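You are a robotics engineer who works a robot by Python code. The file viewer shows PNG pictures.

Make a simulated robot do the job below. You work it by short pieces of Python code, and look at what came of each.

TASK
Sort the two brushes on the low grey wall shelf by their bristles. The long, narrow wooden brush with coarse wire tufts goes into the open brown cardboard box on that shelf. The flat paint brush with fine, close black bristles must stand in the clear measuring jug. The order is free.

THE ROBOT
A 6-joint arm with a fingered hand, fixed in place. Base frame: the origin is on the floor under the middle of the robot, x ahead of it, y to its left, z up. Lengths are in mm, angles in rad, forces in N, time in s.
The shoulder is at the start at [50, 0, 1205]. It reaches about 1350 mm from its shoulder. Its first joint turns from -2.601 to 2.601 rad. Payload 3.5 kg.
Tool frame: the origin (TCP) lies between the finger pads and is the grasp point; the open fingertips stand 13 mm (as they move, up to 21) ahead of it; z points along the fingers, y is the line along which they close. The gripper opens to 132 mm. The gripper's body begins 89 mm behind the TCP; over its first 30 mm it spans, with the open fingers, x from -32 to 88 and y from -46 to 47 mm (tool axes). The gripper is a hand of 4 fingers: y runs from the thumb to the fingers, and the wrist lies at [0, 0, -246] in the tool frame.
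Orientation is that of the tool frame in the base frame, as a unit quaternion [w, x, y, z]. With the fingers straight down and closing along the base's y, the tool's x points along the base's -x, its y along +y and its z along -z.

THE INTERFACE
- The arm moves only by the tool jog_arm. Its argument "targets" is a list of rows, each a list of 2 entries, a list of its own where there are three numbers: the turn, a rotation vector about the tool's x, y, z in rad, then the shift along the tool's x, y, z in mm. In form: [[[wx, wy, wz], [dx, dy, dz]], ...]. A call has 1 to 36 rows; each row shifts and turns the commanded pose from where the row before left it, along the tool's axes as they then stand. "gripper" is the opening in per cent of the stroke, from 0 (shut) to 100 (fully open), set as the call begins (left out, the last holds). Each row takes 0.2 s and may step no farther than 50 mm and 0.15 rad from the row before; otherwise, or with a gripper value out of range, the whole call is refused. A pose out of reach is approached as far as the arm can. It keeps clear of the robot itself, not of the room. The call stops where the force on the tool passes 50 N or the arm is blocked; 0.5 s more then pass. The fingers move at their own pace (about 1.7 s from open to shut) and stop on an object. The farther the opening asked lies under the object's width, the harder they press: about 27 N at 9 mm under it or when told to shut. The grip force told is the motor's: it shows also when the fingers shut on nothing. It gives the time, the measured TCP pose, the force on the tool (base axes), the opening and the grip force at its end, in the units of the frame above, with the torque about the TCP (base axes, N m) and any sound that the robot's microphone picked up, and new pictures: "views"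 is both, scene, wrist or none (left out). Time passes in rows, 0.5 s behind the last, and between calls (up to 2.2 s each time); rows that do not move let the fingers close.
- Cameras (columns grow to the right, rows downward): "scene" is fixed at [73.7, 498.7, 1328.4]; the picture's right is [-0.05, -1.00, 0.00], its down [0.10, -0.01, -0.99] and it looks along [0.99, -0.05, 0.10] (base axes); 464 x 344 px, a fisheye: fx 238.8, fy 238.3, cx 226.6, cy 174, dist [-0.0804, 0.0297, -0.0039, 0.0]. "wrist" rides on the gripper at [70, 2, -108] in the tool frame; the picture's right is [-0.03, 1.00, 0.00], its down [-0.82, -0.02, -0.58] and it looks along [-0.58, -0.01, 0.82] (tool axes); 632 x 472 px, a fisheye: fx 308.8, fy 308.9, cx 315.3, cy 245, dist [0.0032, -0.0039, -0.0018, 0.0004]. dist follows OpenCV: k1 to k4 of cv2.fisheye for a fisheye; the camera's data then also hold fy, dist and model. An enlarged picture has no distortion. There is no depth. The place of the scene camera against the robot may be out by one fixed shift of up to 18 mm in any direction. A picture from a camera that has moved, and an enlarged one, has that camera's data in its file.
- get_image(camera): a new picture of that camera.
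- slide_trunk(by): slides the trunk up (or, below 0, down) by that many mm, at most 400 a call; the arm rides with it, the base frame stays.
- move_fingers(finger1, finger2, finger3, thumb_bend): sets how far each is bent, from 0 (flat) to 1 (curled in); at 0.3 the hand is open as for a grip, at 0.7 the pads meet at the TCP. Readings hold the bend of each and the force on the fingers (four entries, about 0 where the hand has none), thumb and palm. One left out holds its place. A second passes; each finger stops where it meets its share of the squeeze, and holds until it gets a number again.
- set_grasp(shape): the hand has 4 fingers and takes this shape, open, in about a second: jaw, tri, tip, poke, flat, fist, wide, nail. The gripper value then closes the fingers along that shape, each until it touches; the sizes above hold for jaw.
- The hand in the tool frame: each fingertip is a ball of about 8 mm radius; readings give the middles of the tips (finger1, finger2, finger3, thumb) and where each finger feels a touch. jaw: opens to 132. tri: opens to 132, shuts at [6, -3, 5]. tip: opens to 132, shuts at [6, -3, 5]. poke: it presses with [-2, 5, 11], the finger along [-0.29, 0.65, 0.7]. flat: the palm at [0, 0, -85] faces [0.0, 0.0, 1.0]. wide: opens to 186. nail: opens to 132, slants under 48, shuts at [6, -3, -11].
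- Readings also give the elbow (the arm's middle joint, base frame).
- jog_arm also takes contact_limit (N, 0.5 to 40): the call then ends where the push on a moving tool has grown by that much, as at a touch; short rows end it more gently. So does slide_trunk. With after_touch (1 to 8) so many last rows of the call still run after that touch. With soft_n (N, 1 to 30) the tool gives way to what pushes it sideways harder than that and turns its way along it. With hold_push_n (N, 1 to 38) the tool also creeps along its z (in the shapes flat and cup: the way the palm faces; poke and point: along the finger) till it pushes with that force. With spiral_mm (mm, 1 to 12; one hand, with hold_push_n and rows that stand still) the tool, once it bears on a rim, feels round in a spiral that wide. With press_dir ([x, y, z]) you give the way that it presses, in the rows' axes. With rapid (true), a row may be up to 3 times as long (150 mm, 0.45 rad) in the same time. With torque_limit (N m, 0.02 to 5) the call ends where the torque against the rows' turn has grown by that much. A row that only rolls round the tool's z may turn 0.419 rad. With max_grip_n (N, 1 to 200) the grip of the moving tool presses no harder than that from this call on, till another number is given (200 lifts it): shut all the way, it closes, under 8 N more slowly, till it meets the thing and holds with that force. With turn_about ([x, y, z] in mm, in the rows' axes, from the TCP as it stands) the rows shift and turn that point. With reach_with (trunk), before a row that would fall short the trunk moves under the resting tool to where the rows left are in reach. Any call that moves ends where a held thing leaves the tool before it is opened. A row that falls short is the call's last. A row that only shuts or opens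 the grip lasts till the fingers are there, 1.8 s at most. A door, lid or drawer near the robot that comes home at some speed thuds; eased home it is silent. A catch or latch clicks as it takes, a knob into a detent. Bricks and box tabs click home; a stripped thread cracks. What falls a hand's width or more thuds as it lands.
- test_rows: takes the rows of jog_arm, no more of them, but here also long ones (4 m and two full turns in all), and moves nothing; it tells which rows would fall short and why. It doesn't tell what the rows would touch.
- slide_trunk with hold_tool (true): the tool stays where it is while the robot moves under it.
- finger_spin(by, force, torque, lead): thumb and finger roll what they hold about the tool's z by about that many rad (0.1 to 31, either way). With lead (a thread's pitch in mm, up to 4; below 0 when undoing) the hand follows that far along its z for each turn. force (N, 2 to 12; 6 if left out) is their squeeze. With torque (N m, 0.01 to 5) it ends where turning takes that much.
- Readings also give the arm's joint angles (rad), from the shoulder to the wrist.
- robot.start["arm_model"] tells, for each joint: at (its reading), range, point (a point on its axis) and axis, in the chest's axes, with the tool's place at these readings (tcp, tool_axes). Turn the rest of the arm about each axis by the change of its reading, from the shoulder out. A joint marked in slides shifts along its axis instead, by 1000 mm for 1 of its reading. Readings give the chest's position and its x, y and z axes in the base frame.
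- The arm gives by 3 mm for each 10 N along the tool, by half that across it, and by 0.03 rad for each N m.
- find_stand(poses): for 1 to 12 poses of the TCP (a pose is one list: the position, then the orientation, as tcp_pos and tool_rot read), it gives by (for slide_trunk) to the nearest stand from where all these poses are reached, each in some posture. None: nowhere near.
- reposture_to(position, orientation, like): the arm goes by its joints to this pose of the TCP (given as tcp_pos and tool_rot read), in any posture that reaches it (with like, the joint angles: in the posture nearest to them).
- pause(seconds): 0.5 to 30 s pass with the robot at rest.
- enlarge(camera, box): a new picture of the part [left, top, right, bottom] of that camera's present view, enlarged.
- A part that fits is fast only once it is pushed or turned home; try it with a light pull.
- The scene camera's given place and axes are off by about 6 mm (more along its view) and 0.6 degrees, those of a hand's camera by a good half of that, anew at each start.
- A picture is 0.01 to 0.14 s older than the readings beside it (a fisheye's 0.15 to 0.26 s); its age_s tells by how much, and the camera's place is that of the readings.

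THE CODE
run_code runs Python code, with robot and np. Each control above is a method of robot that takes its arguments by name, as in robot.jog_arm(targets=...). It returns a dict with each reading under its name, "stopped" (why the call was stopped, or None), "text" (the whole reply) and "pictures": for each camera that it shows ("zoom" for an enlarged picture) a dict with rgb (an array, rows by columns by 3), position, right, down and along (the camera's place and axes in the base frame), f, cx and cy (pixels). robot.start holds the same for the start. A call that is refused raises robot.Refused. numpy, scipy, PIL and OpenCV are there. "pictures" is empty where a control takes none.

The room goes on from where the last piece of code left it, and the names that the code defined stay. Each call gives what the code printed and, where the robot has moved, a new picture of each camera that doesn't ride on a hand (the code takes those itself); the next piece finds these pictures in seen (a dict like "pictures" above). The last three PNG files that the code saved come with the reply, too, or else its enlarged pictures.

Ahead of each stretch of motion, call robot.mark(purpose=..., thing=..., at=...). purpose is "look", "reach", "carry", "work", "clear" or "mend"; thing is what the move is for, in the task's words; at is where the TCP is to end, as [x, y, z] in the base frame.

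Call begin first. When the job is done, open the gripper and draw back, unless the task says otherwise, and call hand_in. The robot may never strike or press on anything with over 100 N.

Request:
begin()

```text
The code runs in /workdir/runs/start0.
time_s: 0.0
tcp_pos: [734.1, 218.3, 958.3]
tool_rot: [0.001, 0.0, 1.0, -0.001]
contact_force: [-0.1, 0.6, -0.1]
moment: [0.03, -0.01, -0.02]
width: 131.6
gripper_force: 0.0
shape: jaw
bend: [0.3, 0.3, 0.3, 0.3]
finger forces: [0.0, 0.1, 0.1, 0.0, 0.0, 0.0]
fingertips: [[18.5, 73.9, 5.0], [-17.6, 74.6, 5.5], [-17.8, -74.0, 5.3], [18.4, -74.2, 5.4]]
joint angles: [-0.309, 0.0, 0.119, 0.119, 0.0, -1.571, -1.262]
elbow: [639.4, 189.5, 1202.7]
trunk travel left (down, up): [-870.0, 100.0]
chest position: [0.3, -2.0, 1204.7]
chest axes: [[1.0, 0.0, 0.0], [0.0, 1.0, 0.0], [0.0, 0.0, 1.0]]
at 0 s; pictures: scene
```

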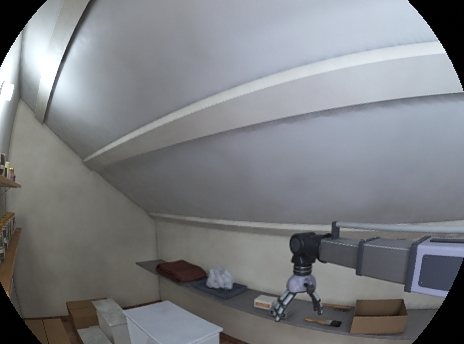

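```python
import json
print({k:v for k,v in robot.start.items() if k!='pictures'})
from PIL import Image
r=robot.get_image(camera='wrist')
p=r['pictures']['wrist']
print({k:v for k,v in p.items() if k!='rgb'})
Image.fromarray(p['rgb']).save('w0.png')
w0=p
r=robot.enlarge(camera='scene',box=[240,230,464,344])
z=r['pictures']['zoom']
print({k:v for k,v in z.items() if k!='rgb'}, z['rgb'].shape)
Image.fromarray(z['rgb']).save('z0.png')
z0=z
```

```text
{'stopped': None, 'text': 'time_s: 0.0\ntcp_pos: [734.1, 218.3, 958.3]\ntool_rot: [0.001, 0.0, 1.0, -0.001]\ncontact_force: [-0.1, 0.6, -0.1]\nmoment: [0.03, -0.01, -0.02]\nwidth: 131.6\ngripper_force: 0.0\nshape: jaw\nbend: [0.3, 0.3, 0.3, 0.3]\nfinger forces: [0.0, 0.1, 0.1, 0.0, 0.0, 0.0]\nfingertips: [[18.5, 73.9, 5.0], [-17.6, 74.6, 5.5], [-17.8, -74.0, 5.3], [18.4, -74.2, 5.4]]\njoint angles: [-0.309, 0.0, 0.119, 0.119, 0.0, -1.571, -1.262]\nelbow: [639.4, 189.5, 1202.7]\ntrunk travel left (down, up): [-870.0, 100.0]\nchest position: [0.3, -2.0, 1204.7]\nchest axes: [[1.0, 0.0, 0.0], [0.0, 1.0, 0.0], [0.0, 0.0, 1.0]]', 'time_s': 0.0, 'tcp_pos': [734.1, 218.3, 958.3], 'tool_rot': [0.001, 0.0, 1.0, -0.001], 'contact_force': [-0.1, 0.6, -0.1], 'moment': [0.03, -0.01, -0.02], 'width': 131.6, 'gripper_force': 0.0, 'shape': 'jaw', 'bend': [0.3, 0.3, 0.3, 0.3], 'finger forces': [0.0, 0.1, 0.1, 0.0, 0.0, 0.0], 'fingertips': [[18.5, 73.9, 5.0], [-17.6, 74.6, 5.5], [-17.8, -74.0, 5.3], [18.4, -74.2, 5.4]], 'joint angles': [-0.309, 0.0, 0.119, 0.119, 0.0, -1.571, -1.262], 'elbow': [639.4, 189.5, 1202.7], 'trunk travel left (down, up)': [-870.0, 100.0], 'chest position': [0.3, -2.0, 1204.7], 'chest axes': [[1.0, 0.0, 0.0], [0.0, 1.0, 0.0], [0.0, 0.0, 1.0]], 'arm_model': {'at': [-0.30927, 0.0, 0.11903, 0.11903, 0.0, -1.5708, -1.26152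], 'range': [[-2.56563, 2.56563], [0.0, 0.0], [0.0, 0.31416], [0.0, 0.31416], [-2.86234, 2.86234], [-2.00713, 2.00713], [-3.00197, 3.00197]], 'point': [[50.0, 0.0, -110.0], [50.0, 0.0, 0.0], [506.3, 145.8, 0.0], [638.8, 188.1, 0.0], [638.8, 188.1, 0.0], [734.1, 218.5, 0.0], [734.1, 218.5, -65.0]], 'axis': [[0.0, 0.0, -1.0], [0.0, 0.0, 0.0], [0.9526, 0.3043, 0.0], [0.9526, 0.3043, 0.0], [0.9526, 0.3043, 0.0], [0.3043, -0.9526, 0.0], [0.0, -0.0001, -1.0]], 'slides': [False, False, True, True, False, False, False], 'tcp': [734.1, 218.5, -246.4], 'tool_axes': [[-1.0, 0.0, 0.0], [0.0, 1.0, -0.0001], [0.0, -0.0001, -1.0]]}}
{'position': array([ 665.5,  220.7, 1066.4]), 'right': array([2.430e-02, 9.997e-01, 8.000e-04]), 'down': array([ 0.8148, -0.0202,  0.5795]), 'along': array([ 0.5793, -0.0134, -0.815 ]), 'f': 308.8, 'cx': 315.3, 'cy': 245.0, 'fy': 308.9, 'dist': array([ 0.0032, -0.0039, -0.0018,  0.0004]), 'model': 'fisheye', 'age_s': 0.246}
{'position': array([  73.7,  498.7, 1328.4]), 'right': array([-0.0536, -0.9986,  0.    ]), 'down': array([ 0.1032, -0.0055, -0.9946]), 'along': array([ 0.9932, -0.0533,  0.1033]), 'f': 222.3, 'cx': -13.0, 'cy': -13.0, 'age_s': 0.223} (464, 464, 3)
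at 0 s; pictures: w0.png, z0.png
```

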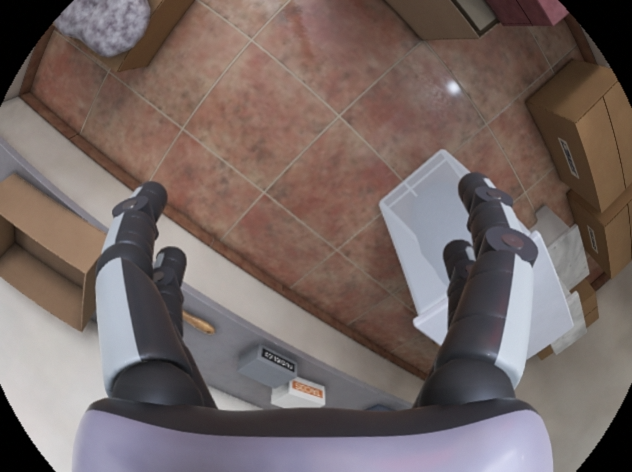

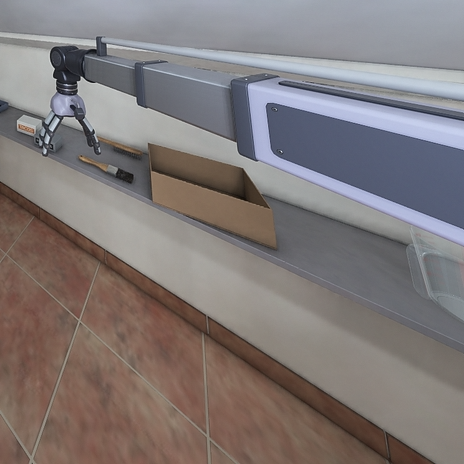

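```python
zs={}
def zoom(name,cam,box):
    r=robot.enlarge(camera=cam,box=box)
    z=r['pictures']['zoom']
    print(name,{k:v for k,v in z.items() if k!='rgb'}, z['rgb'].shape)
    im=Image.fromarray(z['rgb'])
    im=im.resize((im.width*2,im.height*2),Image.LANCZOS)
    im.save(name+'.png')
    zs[name]=z
    return z
zoom('z1','scene',[295,290,355,344])
zoom('z2','scene',[340,280,420,344])
zoom('z3','scene',[400,270,464,344])
s0=robot.start['pictures']['scene']
print({k:v for k,v in s0.items() if k!='rgb'})
```

```text
z1 {'position': array([  73.7,  498.7, 1328.4]), 'right': array([-0.0536, -0.9986,  0.    ]), 'down': array([ 0.1032, -0.0055, -0.9946]), 'along': array([ 0.9932, -0.0533,  0.1033]), 'f': 871.1, 'cx': -272.4, 'cy': -490.8, 'age_s': 0.223} (464, 464, 3)
z2 {'position': array([  73.7,  498.7, 1328.4]), 'right': array([-0.0536, -0.9986,  0.    ]), 'down': array([ 0.1032, -0.0055, -0.9946]), 'along': array([ 0.9932, -0.0533,  0.1033]), 'f': 289.8, 'cx': -157.5, 'cy': -157.5, 'age_s': 0.223} (464, 464, 3)
z3 {'position': array([  73.7,  498.7, 1328.4]), 'right': array([-0.0536, -0.9986,  0.    ]), 'down': array([ 0.1032, -0.0055, -0.9946]), 'along': array([ 0.9932, -0.0533,  0.1033]), 'f': 295.7, 'cx': -170.3, 'cy': -170.3, 'age_s': 0.223} (464, 464, 3)
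{'position': array([  73.7,  498.7, 1328.4]), 'right': array([-0.0536, -0.9986,  0.    ]), 'down': array([ 0.1032, -0.0055, -0.9946]), 'along': array([ 0.9932, -0.0533,  0.1033]), 'f': 238.8, 'cx': 226.6, 'cy': 174.0, 'fy': 238.3, 'dist': array([-0.0804,  0.0297, -0.0039,  0.    ]), 'model': 'fisheye', 'age_s': 0.223}
at 0 s; pictures: z1.png, z2.png, z3.png
```

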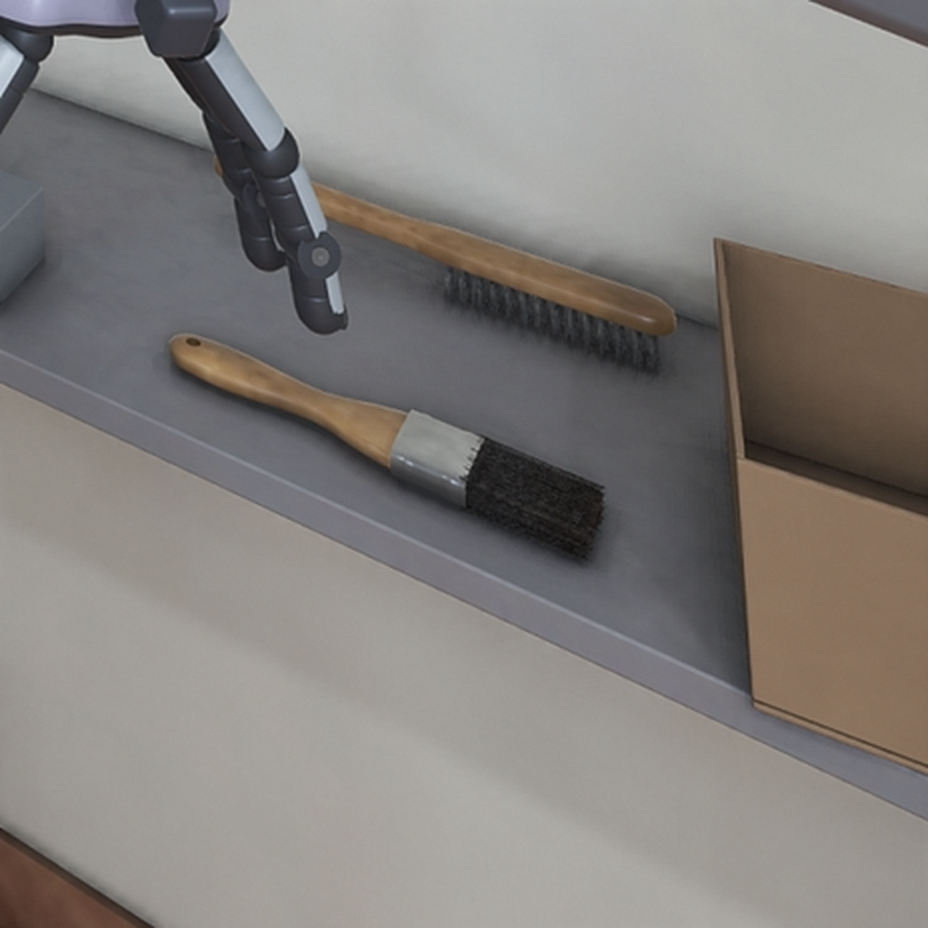

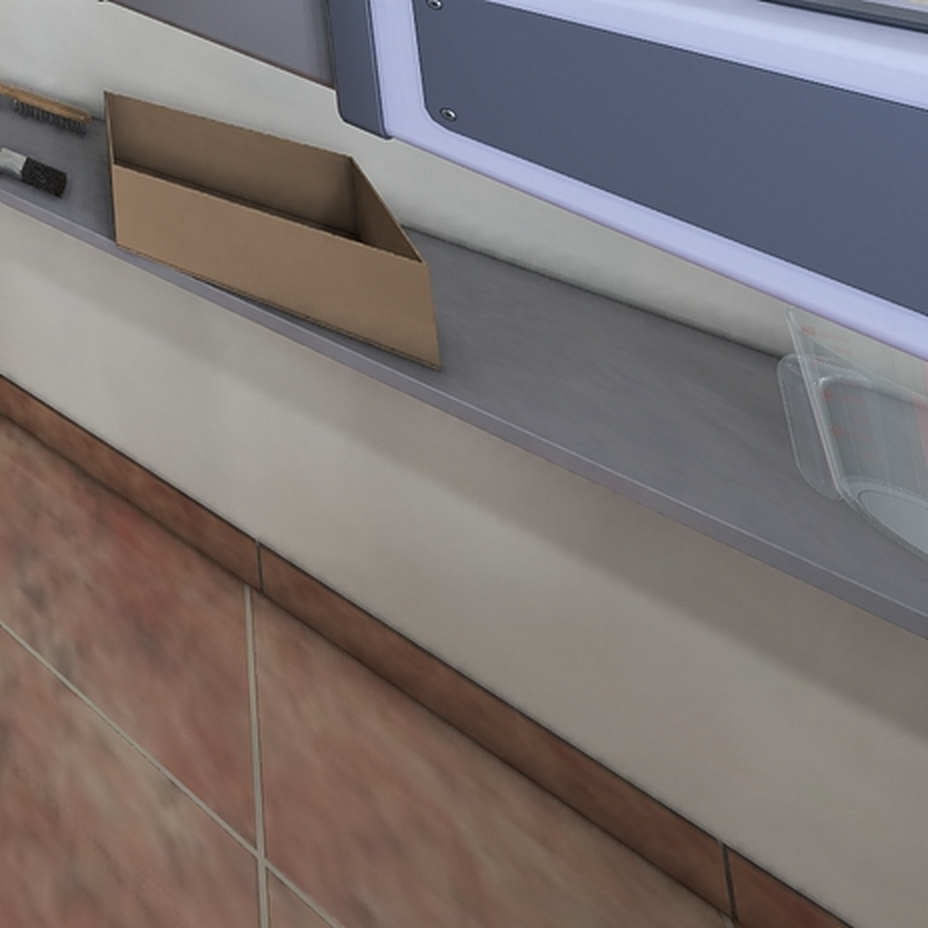

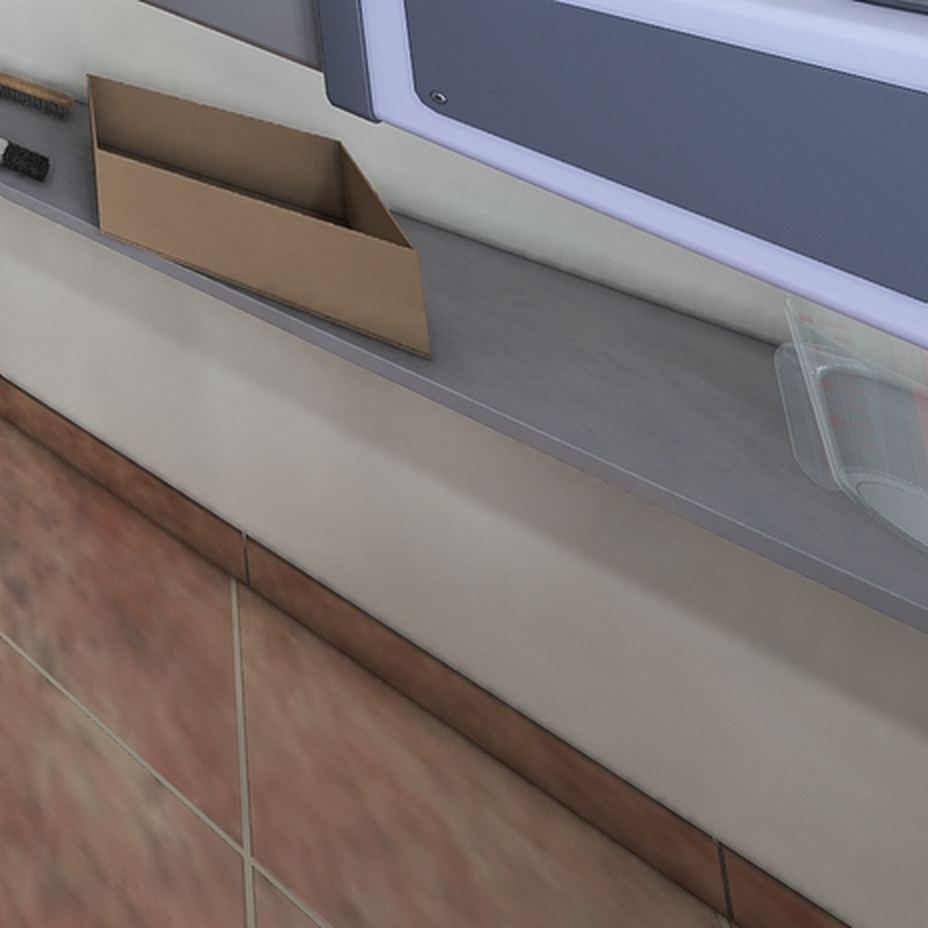

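```python
zoom('z4','wrist',[0,150,200,350])
zoom('z5','wrist',[150,270,350,420])
zoom('z6','scene',[430,300,464,334])
```

```text
z4 {'position': array([ 665.5,  220.7, 1066.4]), 'right': array([2.430e-02, 9.997e-01, 8.000e-04]), 'down': array([ 0.8148, -0.0202,  0.5795]), 'along': array([ 0.5793, -0.0134, -0.815 ]), 'f': 456.5, 'cx': 810.5, 'cy': 301.1, 'age_s': 0.246} (632, 632, 3)
z5 {'position': array([ 665.5,  220.7, 1066.4]), 'right': array([2.430e-02, 9.997e-01, 8.000e-04]), 'down': array([ 0.8148, -0.0202,  0.5795]), 'along': array([ 0.5793, -0.0134, -0.815 ]), 'f': 785.0, 'cx': 532.2, 'cy': 2.1, 'age_s': 0.246} (632, 632, 3)
z6 {'position': array([  73.7,  498.7, 1328.4]), 'right': array([-0.0536, -0.9986,  0.    ]), 'down': array([ 0.1032, -0.0055, -0.9946]), 'along': array([ 0.9932, -0.0533,  0.1033]), 'f': 389.2, 'cx': -370.8, 'cy': -370.8, 'age_s': 0.223} (464, 464, 3)
at 0 s; pictures: z4.png, z5.png, z6.png
```

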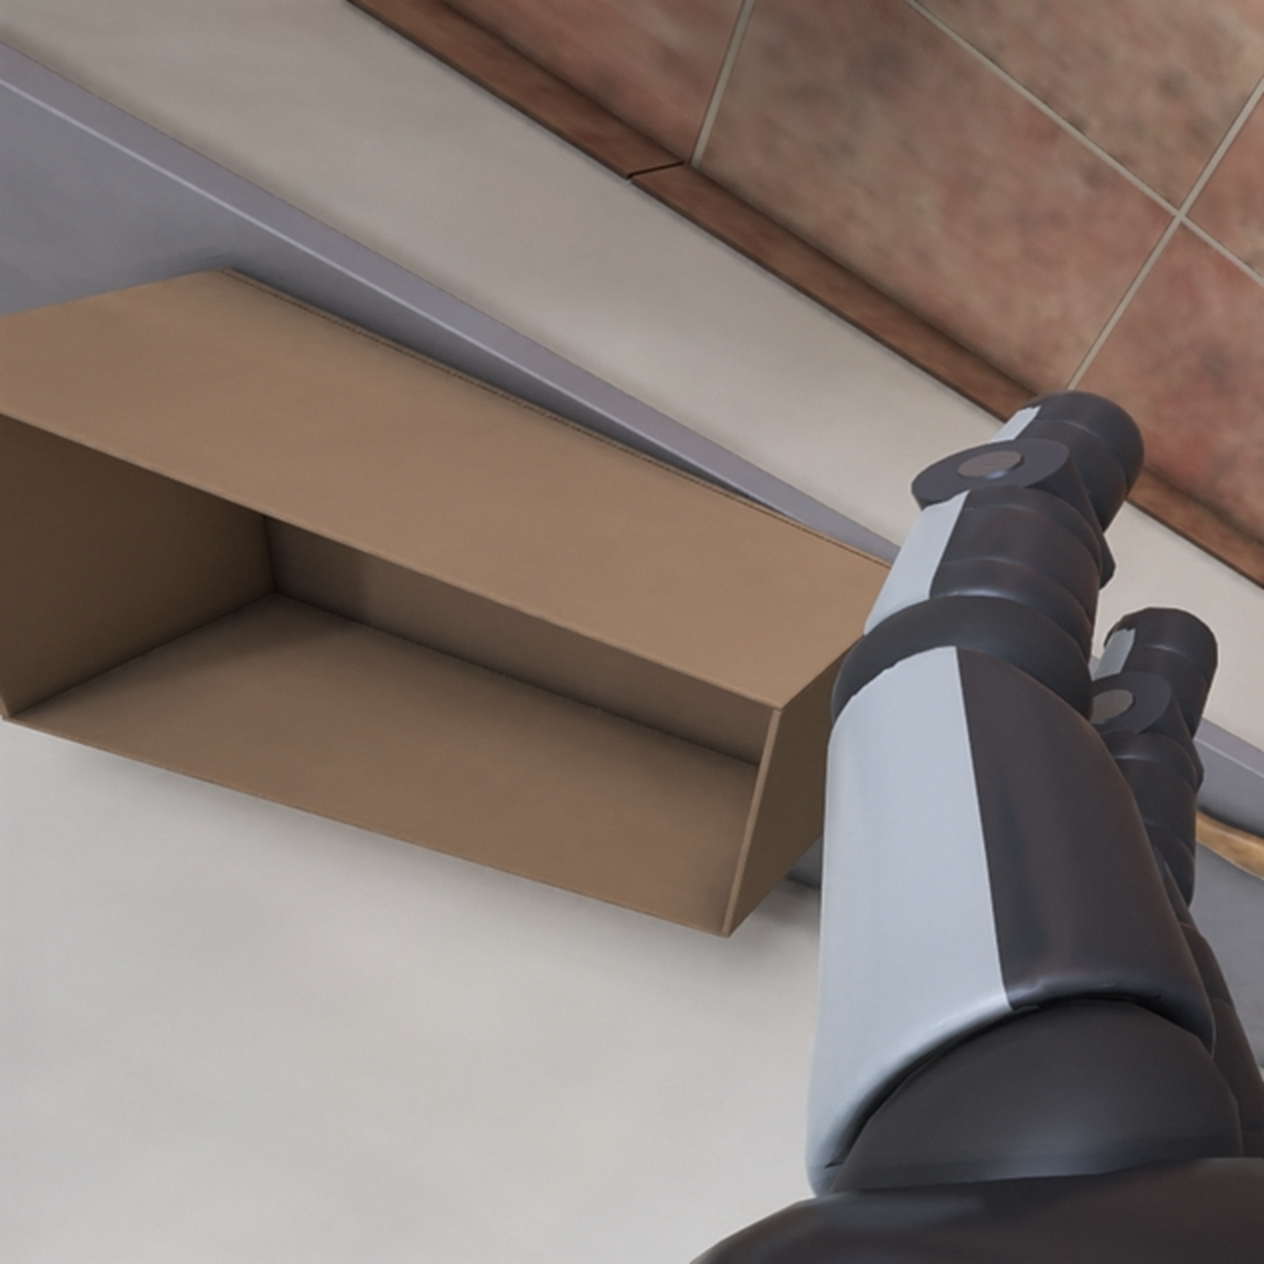

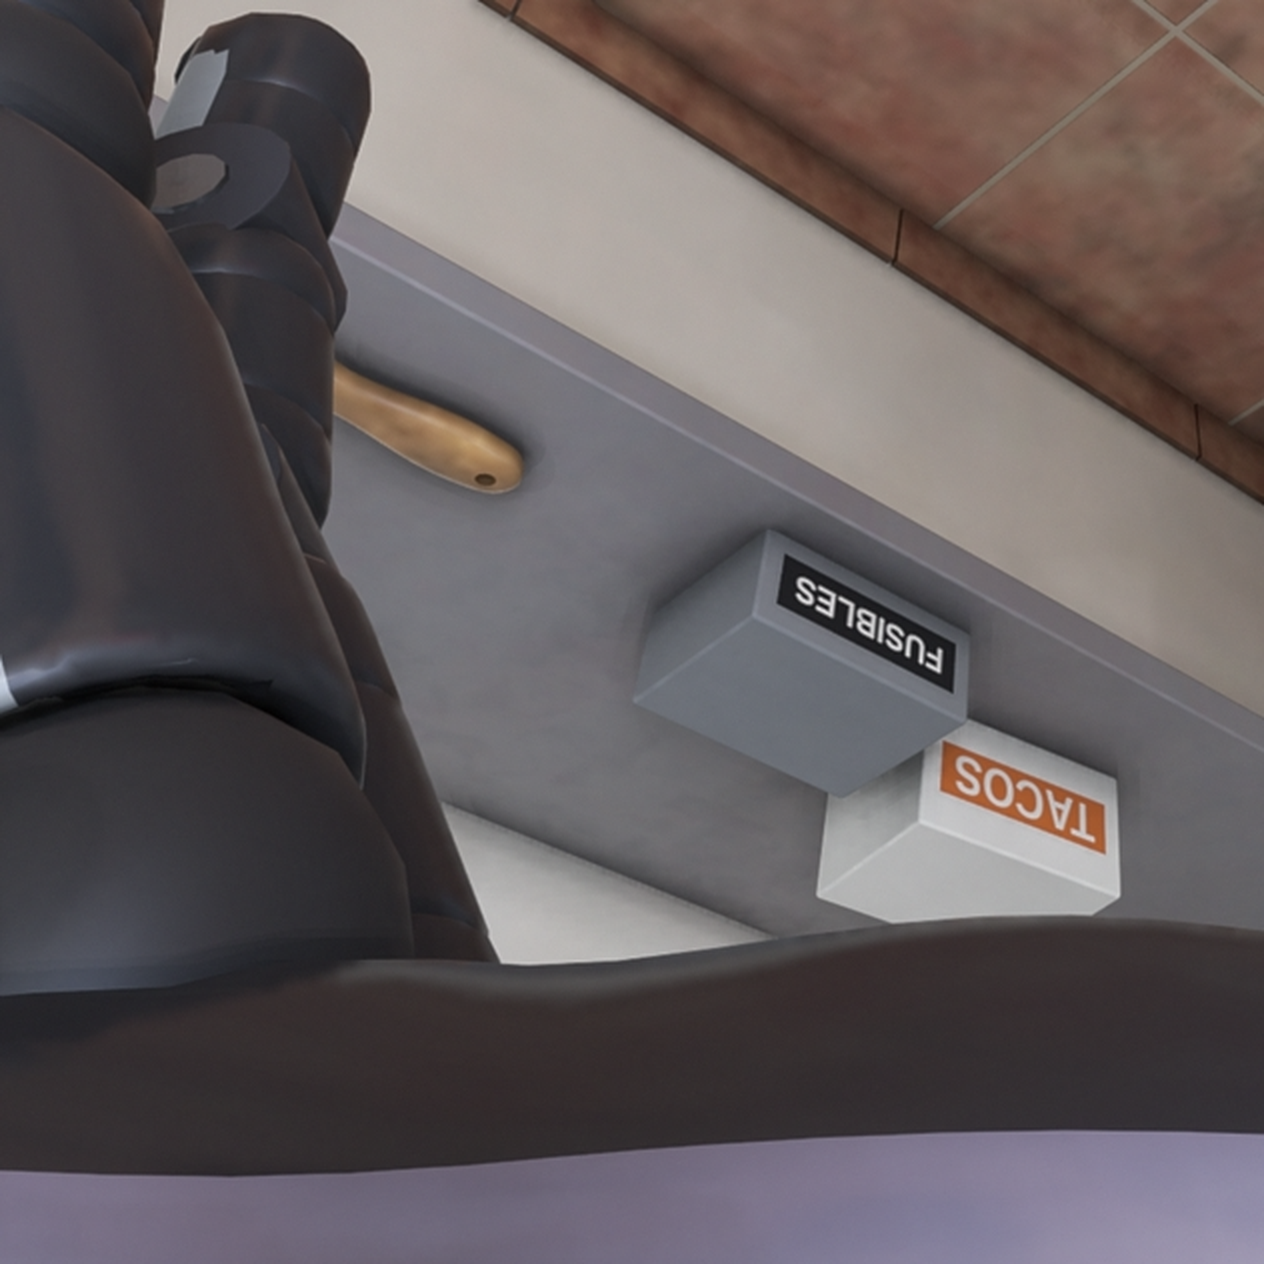

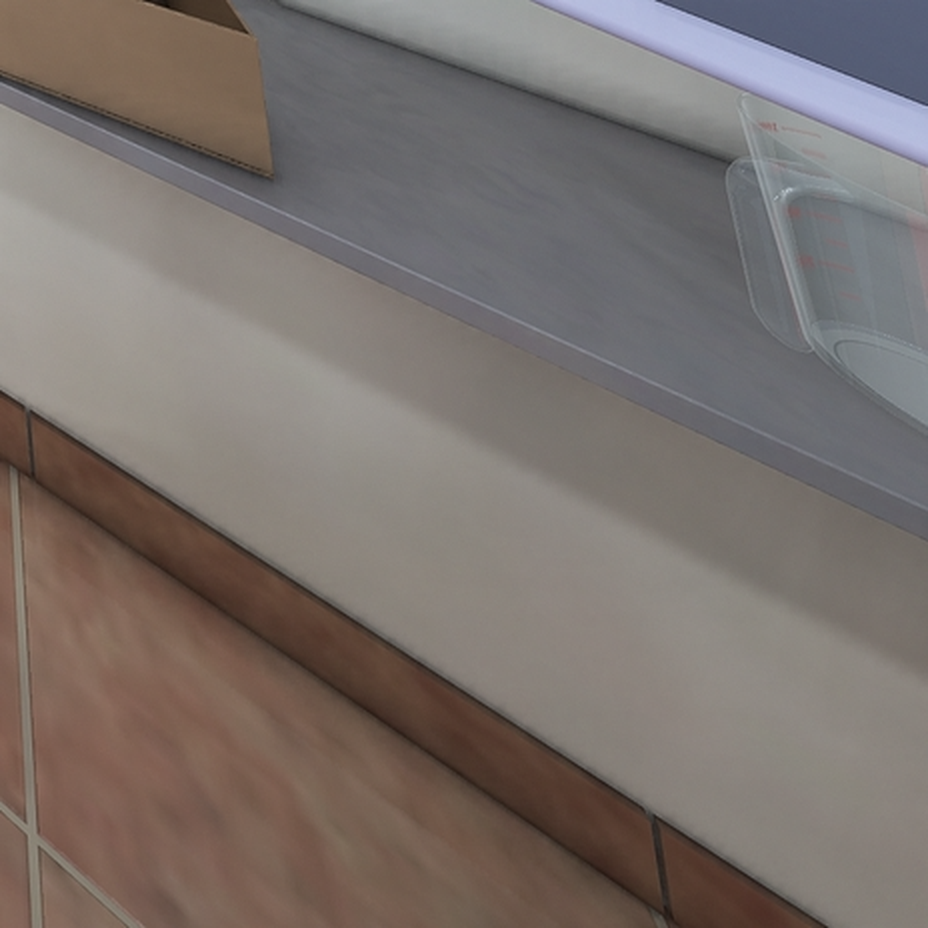

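```python
import cv2
def ray(p,u,v,scale=1):
    if scale!=1:
        u=(u+0.5)/scale-0.5; v=(v+0.5)/scale-0.5
    x=(u-p['cx'])/p['f']; y=(v-p['cy'])/p.get('fy',p['f'])
    if p.get('model')=='fisheye':
        rd=np.hypot(x,y); th=rd; k=p['dist']
        for _ in range(30):
            th=th-(th*(1+k[0]*th**2+k[1]*th**4+k[2]*th**6+k[3]*th**8)-rd)/(1+3*k[0]*th**2+5*k[1]*th**4+7*k[2]*th**6+9*k[3]*th**8)
        d=np.array([np.sin(th)*x/rd,np.sin(th)*y/rd,np.cos(th)])
    else: d=np.array([x,y,1.])
    D=d[0]*np.array(p['right'])+d[1]*np.array(p['down'])+d[2]*np.array(p['along'])
    return np.array(p['position'],float),D/np.linalg.norm(D)
def proj(p,X,scale=1):
    d=np.array(X,float)-p['position']
    c=np.array([d@p['right'],d@p['down'],d@p['along']])
    if p.get('model')=='fisheye':
        r=np.hypot(c[0],c[1]); th=np.arctan2(r,c[2]); k=p['dist']
        td=th*(1+k[0]*th**2+k[1]*th**4+k[2]*th**6+k[3]*th**8)
        x,y=c[0]/r*td,c[1]/r*td
    else: x,y=c[0]/c[2],c[1]/c[2]
    u=p['cx']+p['f']*x; v=p['cy']+p.get('fy',p['f'])*y
    return np.array([(u+0.5)*scale-0.5,(v+0.5)*scale-0.5])
def tri(*rays):
    A=np.zeros((3,3));b=np.zeros(3)
    for o,d in rays:
        M=np.eye(3)-np.outer(d,d);A+=M;b+=M@o
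    X=np.linalg.solve(A,b)
    return X.round(1),[round(float(np.linalg.norm(np.cross(X-o,d))),1) for o,d in rays]
def atz(r,z):
    o,d=r; return (o+d*(z-o[2])/d[2]).round(1)
R=lambda n,u,v: ray(zs[n],u,v,2)
print('hole',tri(R('z1',192,342),R('z5',485,480)))
print('rim nearL',tri(R('z1',737,459),R('z4',779,709)))
print('rim farL',tri(R('z1',715,239),R('z4',728,936)))
print('rim farR',tri(R('z2',351,156),R('z4',5,718)))
print('bot nearR',tri(R('z2',441,369),R('z4',226,268)))
print('floor tile',atz(R('z2',262,857),0),atz(R('z4',1181,215),0), tri(R('z2',262,857),R('z4',1181,215)))
print('skirt',tri(R('z2',259,541),R('z4',630,178)))
```

```text
hole (array([1337.1,  -88.9,  542. ]), [9.1, 9.1])
rim nearL (array([ 935.9, -164.2,  743.5]), [12.6, 12.6])
rim farL (array([1079.4, -264.9,  760. ]), [11.7, 11.7])
rim farR (array([ 924. , -508.6,  751.4]), [11.2, 11.2])
bot nearR (array([ 763.8, -404.2,  633.6]), [11.6, 11.6])
floor tile [ 873.7 -238.1    0. ] [ 888.1 -268.7    0. ] (array([ 898.4, -274.4,  -40.9]), [12.3, 12.3])
skirt (array([ 714.4, -147.8,  600.8]), [72.0, 72.0])
at 0 s; pictures: none, as the robot has not moved
```

```python
from scipy.spatial.transform import Rotation as Rot
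for zz in (640,670):
    print('z',zz)
    print(' hole',atz(R('z1',192,342),zz+15),atz(R('z5',485,480),zz+15))
    print(' bristle end',atz(R('z1',597,520),zz+12))
    print(' wire handle end',atz(R('z1',215,165),zz+35),'head end',atz(R('z1',672,315),zz+35))
    print(' shelf front (scene)',atz(R('z1',0,350),zz),atz(R('z2',927,612),zz))
    print(' shelf front (wrist)',atz(R('z5',1263,748),zz),atz(R('z4',0,75),zz))
    print(' wall (scene)',atz(R('z1',35,90),zz),atz(R('z2',780,357),zz))
    print(' wall (wrist)',atz(R('z5',445,803),zz),atz(R('z5',770,937),zz))
    print(' jug bottom',atz(R('z6',900,380),zz))
print('skirting foot wrist',atz(R('z4',692,165),0),atz(R('z5',938,228),0),atz(R('z5',1232,423),0))
print('skirting foot scene',atz(R('z2',248,586),0),atz(R('z6',655,912),0))
r=robot.test_rows(targets=[[[0,0,0],[0,0,100]],[[0,0,0],[-300,-200,100]],[[0,0,2.0],[0,0,0]]])
print(r['text'])
for P in ([1050,0,700],[1150,0,700],[1200,-100,700]):
    print(robot.find_stand(poses=[P+[0,0,1,0]])['text'])
```

```text
z 640
 hole [1157.     3.5  655. ] [1190.8  -29.3  655. ]
 bristle end [1013.4 -140.5  652. ]
 wire handle end [1304.3  -84.9  675. ] head end [1133.5 -275.7  675. ]
 shelf front (scene) [1180.1  111.3  640. ] [ 556.9 -520.6  640. ]
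 shelf front (wrist) [1429.2  302.1  640. ] [ 689.6 -437.5  640. ]
 wall (scene) [1480.9  -27.9  640. ] [ 737.5 -778.   640. ]
 wall (wrist) [1471.4 -121.9  640. ] [1623.8   27.7  640. ]
 jug bottom [ 606.5 -623.4  640. ]
z 670
 hole [1108.7   25.5  685. ] [1152.5  -11.   685. ]
 bristle end [ 971.7 -112.2  682. ]
 wire handle end [1247.8  -58.1  705. ] head end [1084.8 -240.2  705. ]
 shelf front (scene) [1131.9  128.2  670. ] [ 535.8 -476.1  670. ]
 shelf front (wrist) [1375.5  296.4  670. ] [ 687.9 -391.2  670. ]
 wall (scene) [1419.6   -4.9  670. ] [ 708.6 -722.3  670. ]
 wall (wrist) [1414.7  -97.8  670. ] [1556.4   41.3  670. ]
 jug bottom [ 583.3 -574.5  670. ]
skirting foot wrist [ 825.4 -775.3    0. ] [1674.5   79.4    0. ] [1955.4  362.2    0. ]
skirting foot scene [1088.5 -451.1    0. ] [ 811.8 -728.6    0. ]
would fall short: row 1, 2, 3 (row 1: the arm can't take that pose from this posture; short by 99.0 mm and 0.0 rad; the last pose is in reach with the trunk moved by -200.0 mm; with reach_with the robot looks for a place from which the rows are in reach)
fingertips at the last pose, as now bent (base frame): [[1109.0, 4.0, 753.0], [1094.0, -29.0, 753.0], [959.0, 33.0, 753.0], [974.0, 66.0, 753.0]]
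by: None
by: None
by: None
at 0 s; pictures: scene
```

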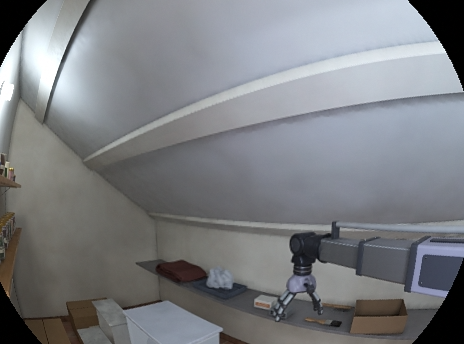

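```python
print(robot.test_rows(targets=[[[0,0,1.0],[-100,0,0]]])['text'])
print(robot.test_rows(targets=[[[0,0,0],[-50,0,0]],[[0,0,0],[0,0,15]]])['text'])
zoom('z7','scene',[60,100,260,300])
zoom('z8','scene',[200,120,400,320])
def atplane(r,n,c):
    o,d=r; n=np.array(n,float); return (o+d*(c-o@n)/(d@n)).round(1)
print(atplane(ray(s0,300,228),[1,-1,0],1600),atplane(ray(s0,155,217),[1,-1,0],1600))
print('box', atz(R('z4',226,268),633), [atz(R('z4',*q),748) for q in [(779,709),(728,936),(5,718)]], atz(R('z4',274,592),636))
```

```text
every row is in reach
fingertips at the last pose, as now bent (base frame): [[887.0, 274.0, 953.0], [906.0, 243.0, 953.0], [781.0, 163.0, 953.0], [762.0, 194.0, 953.0]]
would fall short: row 2 (row 2: the arm can't take that pose from this posture; short by 14.0 mm and 0.0 rad; no clear posture reaches the last pose from here; with reach_with the robot looks for a place from which the rows are in reach)
fingertips at the last pose, as now bent (base frame): [[766.0, 293.0, 938.0], [802.0, 293.0, 938.0], [802.0, 145.0, 938.0], [766.0, 145.0, 938.0]]
z7 {'position': array([  73.7,  498.7, 1328.4]), 'right': array([-0.0536, -0.9986,  0.    ]), 'down': array([ 0.1032, -0.0055, -0.9946]), 'along': array([ 0.9932, -0.0533,  0.1033]), 'f': 383.7, 'cx': 402.1, 'cy': 159.0, 'age_s': 0.223} (464, 464, 3)
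z8 {'position': array([  73.7,  498.7, 1328.4]), 'right': array([-0.0536, -0.9986,  0.    ]), 'down': array([ 0.1032, -0.0055, -0.9946]), 'along': array([ 0.9932, -0.0533,  0.1033]), 'f': 346.8, 'cx': 46.0, 'cy': 108.0, 'age_s': 0.223} (464, 464, 3)
[1539.7  -60.3 1128.1] [2786.9 1186.9 1102.2]
box [ 768.1 -425.6  633. ] [array([ 942.8, -178.5,  748. ]), array([1115. , -305.8,  748. ]), array([ 939.3, -544.4,  748. ])] [ 944.7 -557.8  636. ]
at 0 s; pictures: scene, z7.png, z8.png
```

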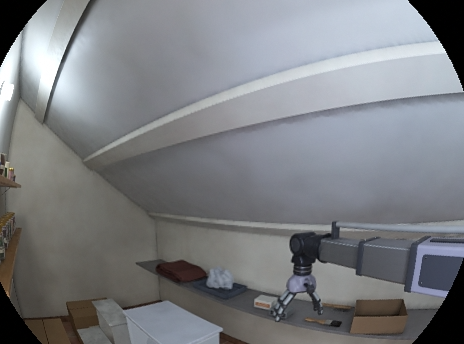

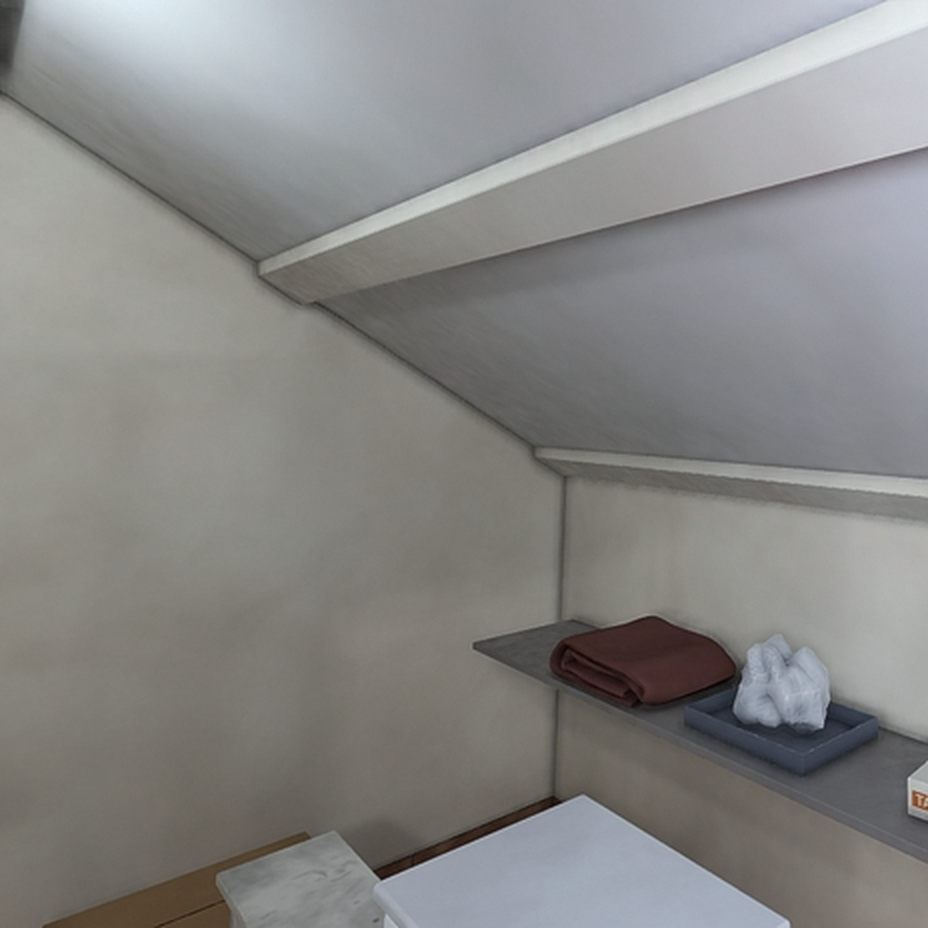

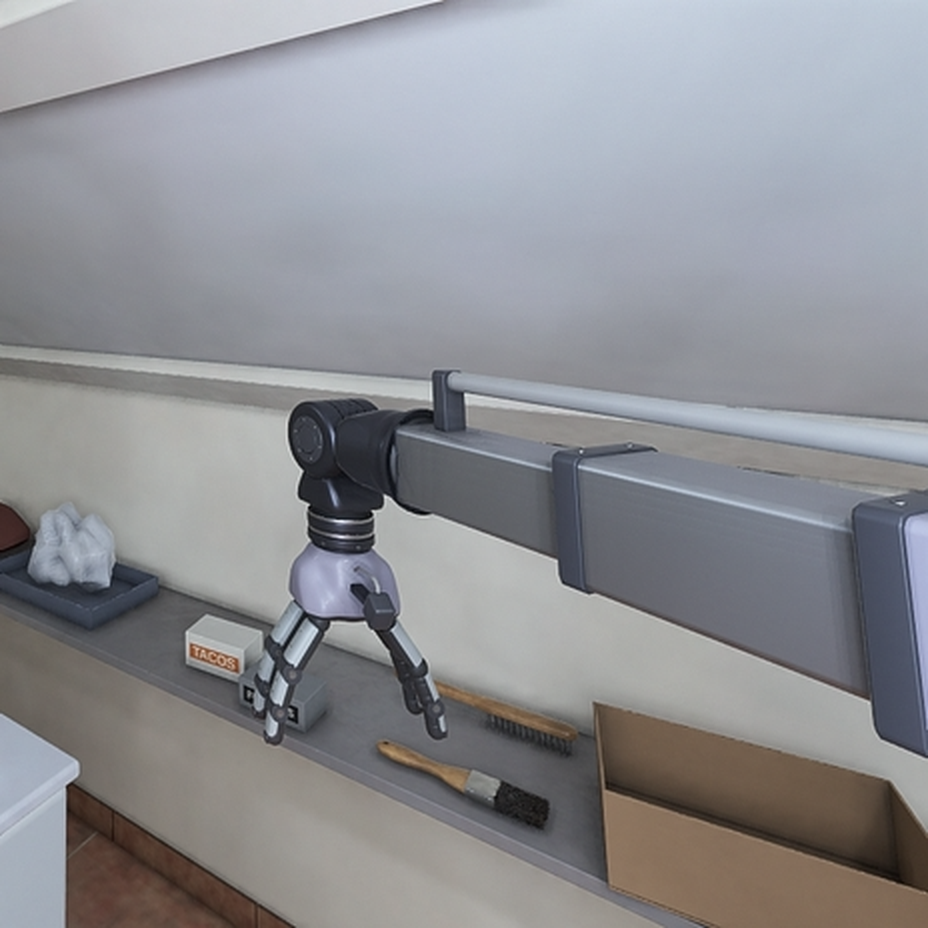

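```python
from scipy.spatial.transform import Slerp
L=246.4
state={}
def q2R(q): return Rot.from_quat([q[1],q[2],q[3],q[0]]).as_matrix()
def upd(r):
    state['p']=np.array(r['tcp_pos'],float); state['R']=q2R(r['tool_rot']); state['r']=r
    state['W']=state['p']-L*state['R'][:,2]
    return r
upd(robot.start)
def show(r):
    print({k:r.get(k) for k in ['stopped','time_s','tcp_pos','tool_rot','contact_force','moment','width','gripper_force','finger forces','joint angles','chest position']})
print(robot.start.keys())
# camera in tool frame, from the start reading
R0=state['R']; p0=state['p']
camT={k:R0.T@w0[k] for k in ('right','down','along')}; camT['position']=R0.T@(w0['position']-p0)
def camat(p,Rm):
    c=dict(w0); c.update({k:Rm@camT[k] for k in ('right','down','along')}); c['position']=p+Rm@camT['position']; return c
def orient(az,theta,phi):
    a=np.array([np.cos(az),np.sin(az),0]); n=np.array([a[1],-a[0],0]); up=np.array([0,0,1.])
    z=np.sin(phi)*a+np.cos(phi)*(np.sin(theta)*n-np.cos(theta)*up)
    y=np.cos(theta)*n+np.sin(theta)*up
    x=np.cross(y,z)
    return np.column_stack([x,y,z])
d2r=np.pi/180
Rg=orient(48*d2r,20*d2r,12*d2r); print(Rg.round(2))
G=np.array([1222,-260,666.]); Wg=G-L*Rg[:,2]; print(Wg,np.hypot(Wg[0]-50,Wg[1]))
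feat={'hole':[1200,-35,648],'bristle':[1050,-180,645],'wh':[1345,-125,665],'we':[1175,-312,668],'b1':[943,-178,748],'b2':[1115,-306,748],'b3':[939,-544,748],'jug':[630,-660,700]}
sl=Slerp([0,1],Rot.from_matrix([R0,Rg]))
W0=state['W'].copy(); W0[2]=1035; W1=Wg.copy(); W1[2]=1035
ims=[]
for t in (0.45,0.6,0.75,1.0):
    Rm=sl(t).as_matrix(); W=W0+(W1-W0)*t; p=W+L*Rm[:,2]; c=camat(p,Rm)
    im=w0['rgb'].copy()
    for k,X in feat.items():
        u=proj(c,X).astype(int); cv2.circle(im,tuple(map(int,u)),5,(255,255,0),-1); cv2.putText(im,k,tuple(map(int,u)),0,0.6,(0,255,0),2)
    print(t,p.round()); ims.append(im)
Image.fromarray(np.vstack([np.hstack(ims[:2]),np.hstack(ims[2:])])).save('prev.png')
```

```text
dict_keys(['stopped', 'text', 'time_s', 'tcp_pos', 'tool_rot', 'contact_force', 'moment', 'width', 'gripper_force', 'shape', 'bend', 'finger forces', 'fingertips', 'joint angles', 'elbow', 'trunk travel left (down, up)', 'chest position', 'chest axes', 'pictures', 'arm_model'])
[[ 0.6   0.7   0.39]
 [ 0.77 -0.63 -0.07]
 [ 0.2   0.34 -0.92]]
[1126.46176577 -242.91299953  892.48055152] 1103.529183347832
0.45 [958.  34. 794.]
0.6 [1035.  -40.  798.]
0.75 [1109. -119.  802.]
1.0 [1222. -260.  809.]
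at 0 s; pictures: prev.png
```

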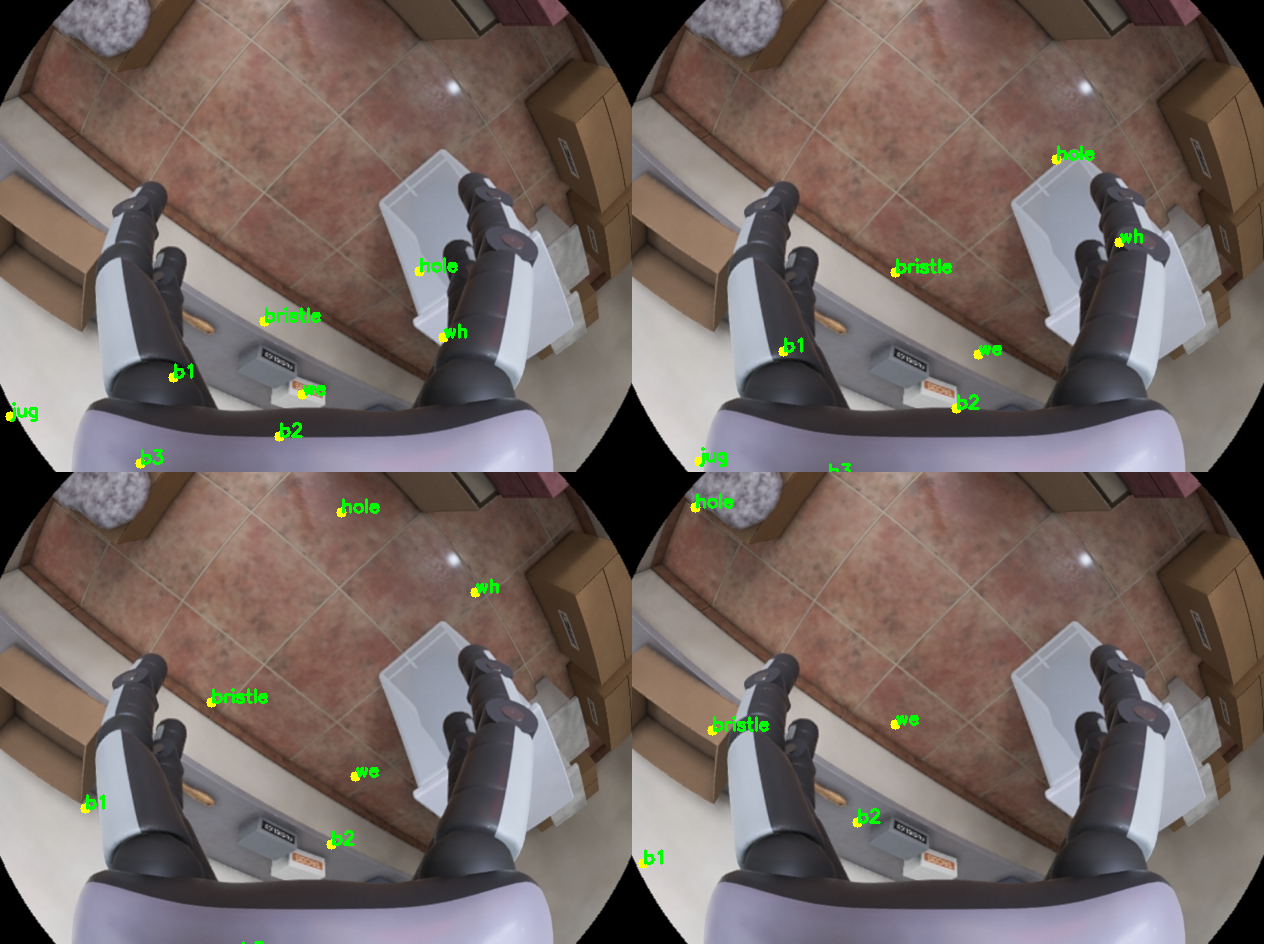

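```python
def mkrows(poses,p=None,Rm=None):
    p=state['p'].copy() if p is None else p; Rm=state['R'].copy() if Rm is None else Rm
    rows=[]
    for p2,R2 in poses:
        rows.append([Rot.from_matrix(Rm.T@R2).as_rotvec().tolist(),(Rm.T@(p2-p)).tolist()]); p,Rm=p2,R2
    return rows
def ease(n,ramp=3):
    w=np.array([min(1,(i+0.7)/ramp,(n-1-i+0.7)/ramp) for i in range(n)]); return np.cumsum(w)/w.sum()
def plan(Wxy,R2,step=40,rstep=0.13,ramp=3,W_from=None,R_from=None):
    W0=state['W'].copy() if W_from is None else W_from; Ra=state['R'] if R_from is None else R_from
    W1=np.array([Wxy[0],Wxy[1],W0[2]]); sl=Slerp([0,1],Rot.from_matrix([Ra,R2]))
    for n in range(1,37):
        poses=[]
        for t in ease(n,ramp):
            t=min(t,1.0); Rm=sl(t).as_matrix(); poses.append((W0+(W1-W0)*t+L*Rm[:,2],Rm))
        rows=mkrows(poses,W0+L*Ra[:,2],Ra)
        if max(np.linalg.norm(r[1]) for r in rows)<=step and max(np.linalg.norm(r[0]) for r in rows)<=rstep: return rows,poses
    raise Exception('too long')
pics={}
def wpic(name,save=True):
    r=robot.get_image(camera='wrist'); p=r['pictures']['wrist']; pics[name]=p
    if save: Image.fromarray(p['rgb']).resize((1264,944),Image.LANCZOS).save(name+'.png')
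    return p
t=0.72
Rm=sl(t).as_matrix(); Wt=W0+(W1-W0)*t
rows,poses=plan(Wt,Rm)
tr=robot.test_rows(targets=rows); print(len(rows),tr['text'])
if 'every row is in reach' in tr['text']:
    robot.mark(purpose='reach',thing='wire brush',at=[1222,-260,666])
    show(upd(robot.slide_trunk(by=-170)))
    rows,poses=plan(Wt,Rm)
    show(upd(robot.jog_arm(targets=rows)))
    wpic('w1')
```

```text
16 every row is in reach
fingertips at the last pose, as now bent (base frame): [[1167.0, -88.0, 990.0], [1165.0, -124.0, 987.0], [1025.0, -116.0, 941.0], [1026.0, -80.0, 943.0]]
{'stopped': None, 'time_s': 2.5, 'tcp_pos': [734.1, 218.8, 787.6], 'tool_rot': [0.001, 0.0, 1.0, -0.001], 'contact_force': [0.3, 0.3, 0.2], 'moment': [0.0, -0.01, 0.0], 'width': 131.6, 'gripper_force': 0.1, 'finger forces': [0.1, 0.0, 0.1, 0.0, 0.0, 0.0], 'joint angles': [-0.309, 0.0, 0.119, 0.119, 0.0, -1.571, -1.262], 'chest position': [-0.9, -0.1, 1034.2]}
{'stopped': None, 'time_s': 6.2, 'tcp_pos': [1094.3, -103.1, 800.8], 'tool_rot': [0.091, 0.715, 0.68, 0.133], 'contact_force': [0.3, 0.3, -0.3], 'moment': [-0.01, 0.01, 0.0], 'width': 131.6, 'gripper_force': 0.0, 'finger forces': [0.0, 0.1, 0.1, 0.1, 0.0, 0.0], 'joint angles': [0.119, 0.0, 0.246, 0.246, 0.091, -1.257, -0.082], 'chest position': [-0.9, -0.1, 1034.5]}
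at 6 s; pictures: scene, w1.png
```

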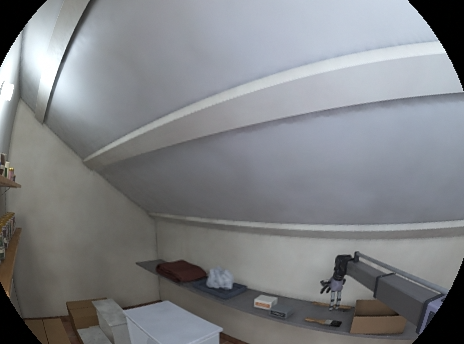

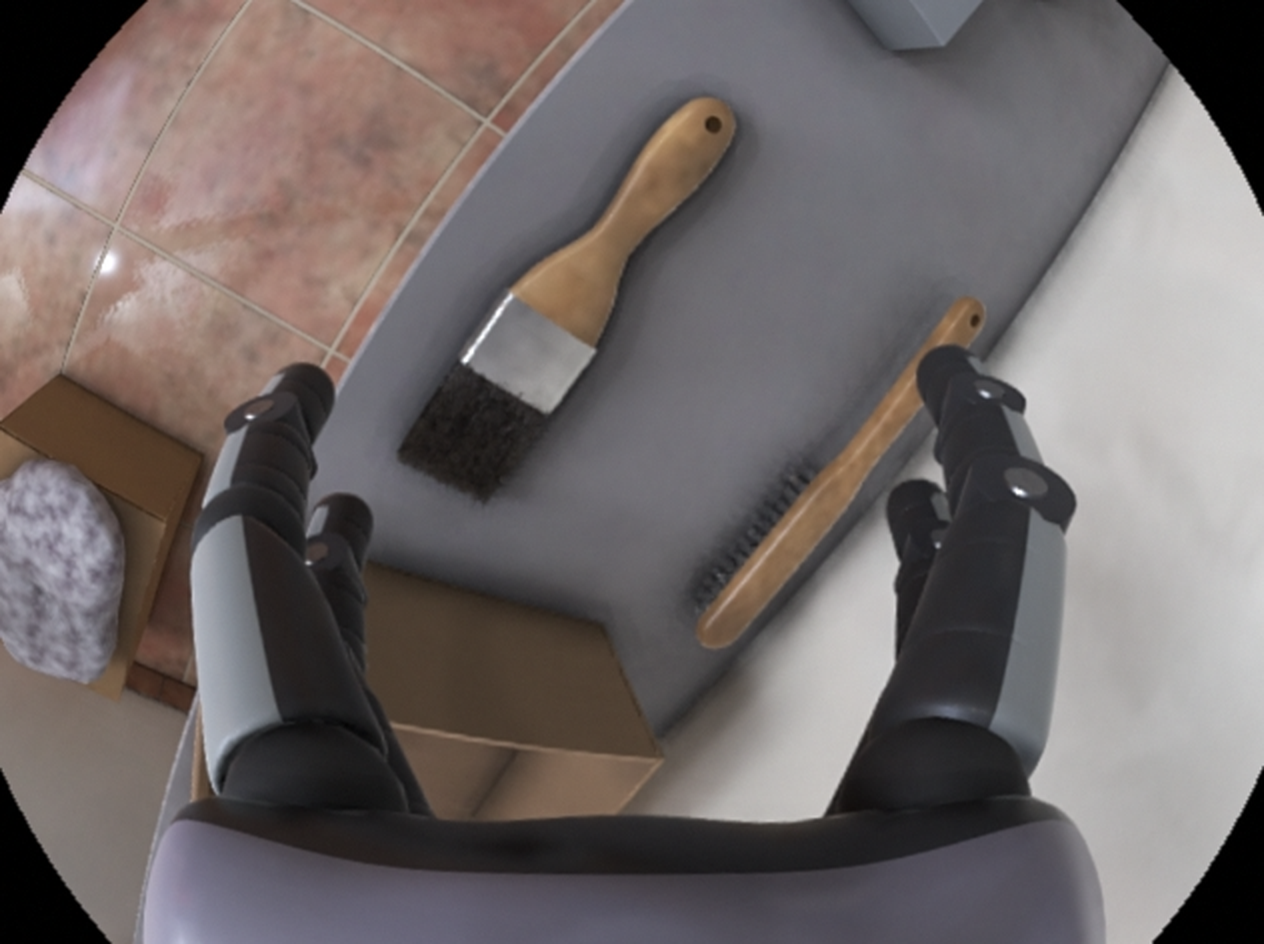

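```python
zoom('z9','wrist',[320,135,520,335])
zoom('z10','wrist',[180,40,400,260])
zoom('z11','scene',[295,290,355,344])
for k in zs: pics[k]=zs[k]
P=lambda n,u,v: ray(pics[n],u,v,2)
print('hole',tri(P('w1',712,124),P('z5',485,480)))
print('rim farL',tri(P('w1',662,758),P('z4',728,936)))
print('fusibles top corner',tri(P('w1',944,45),P('z5',635,700)))
```

```text
z9 {'position': array([1065.9,  -38.3,  908.5]), 'right': array([ 0.9462, -0.0842,  0.3122]), 'down': array([-0.2354, -0.8415,  0.4865]), 'along': array([ 0.2217, -0.5338, -0.816 ]), 'f': 781.1, 'cx': -12.0, 'cy': 349.9, 'age_s': 0.225} (632, 632, 3)
z10 {'position': array([1065.9,  -38.3,  908.5]), 'right': array([ 0.9462, -0.0842,  0.3122]), 'down': array([-0.2354, -0.8415,  0.4865]), 'along': array([ 0.2217, -0.5338, -0.816 ]), 'f': 699.9, 'cx': 395.8, 'cy': 595.6, 'age_s': 0.225} (632, 632, 3)
z11 {'position': array([  73.7,  498.7, 1328.4]), 'right': array([-0.0536, -0.9986,  0.    ]), 'down': array([ 0.1032, -0.0055, -0.9946]), 'along': array([ 0.9932, -0.0533,  0.1033]), 'f': 871.1, 'cx': -272.4, 'cy': -490.8, 'age_s': 0.236} (464, 464, 3)
hole (array([1188.4,  -30.7,  654.9]), [2.5, 2.5])
rim farL (array([1112. , -301.1,  748.3]), [2.2, 2.2])
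fusibles top corner (array([1306.3,   15.3,  679.6]), [3.3, 3.3])
at 6 s; pictures: z9.png, z10.png, z11.png
```

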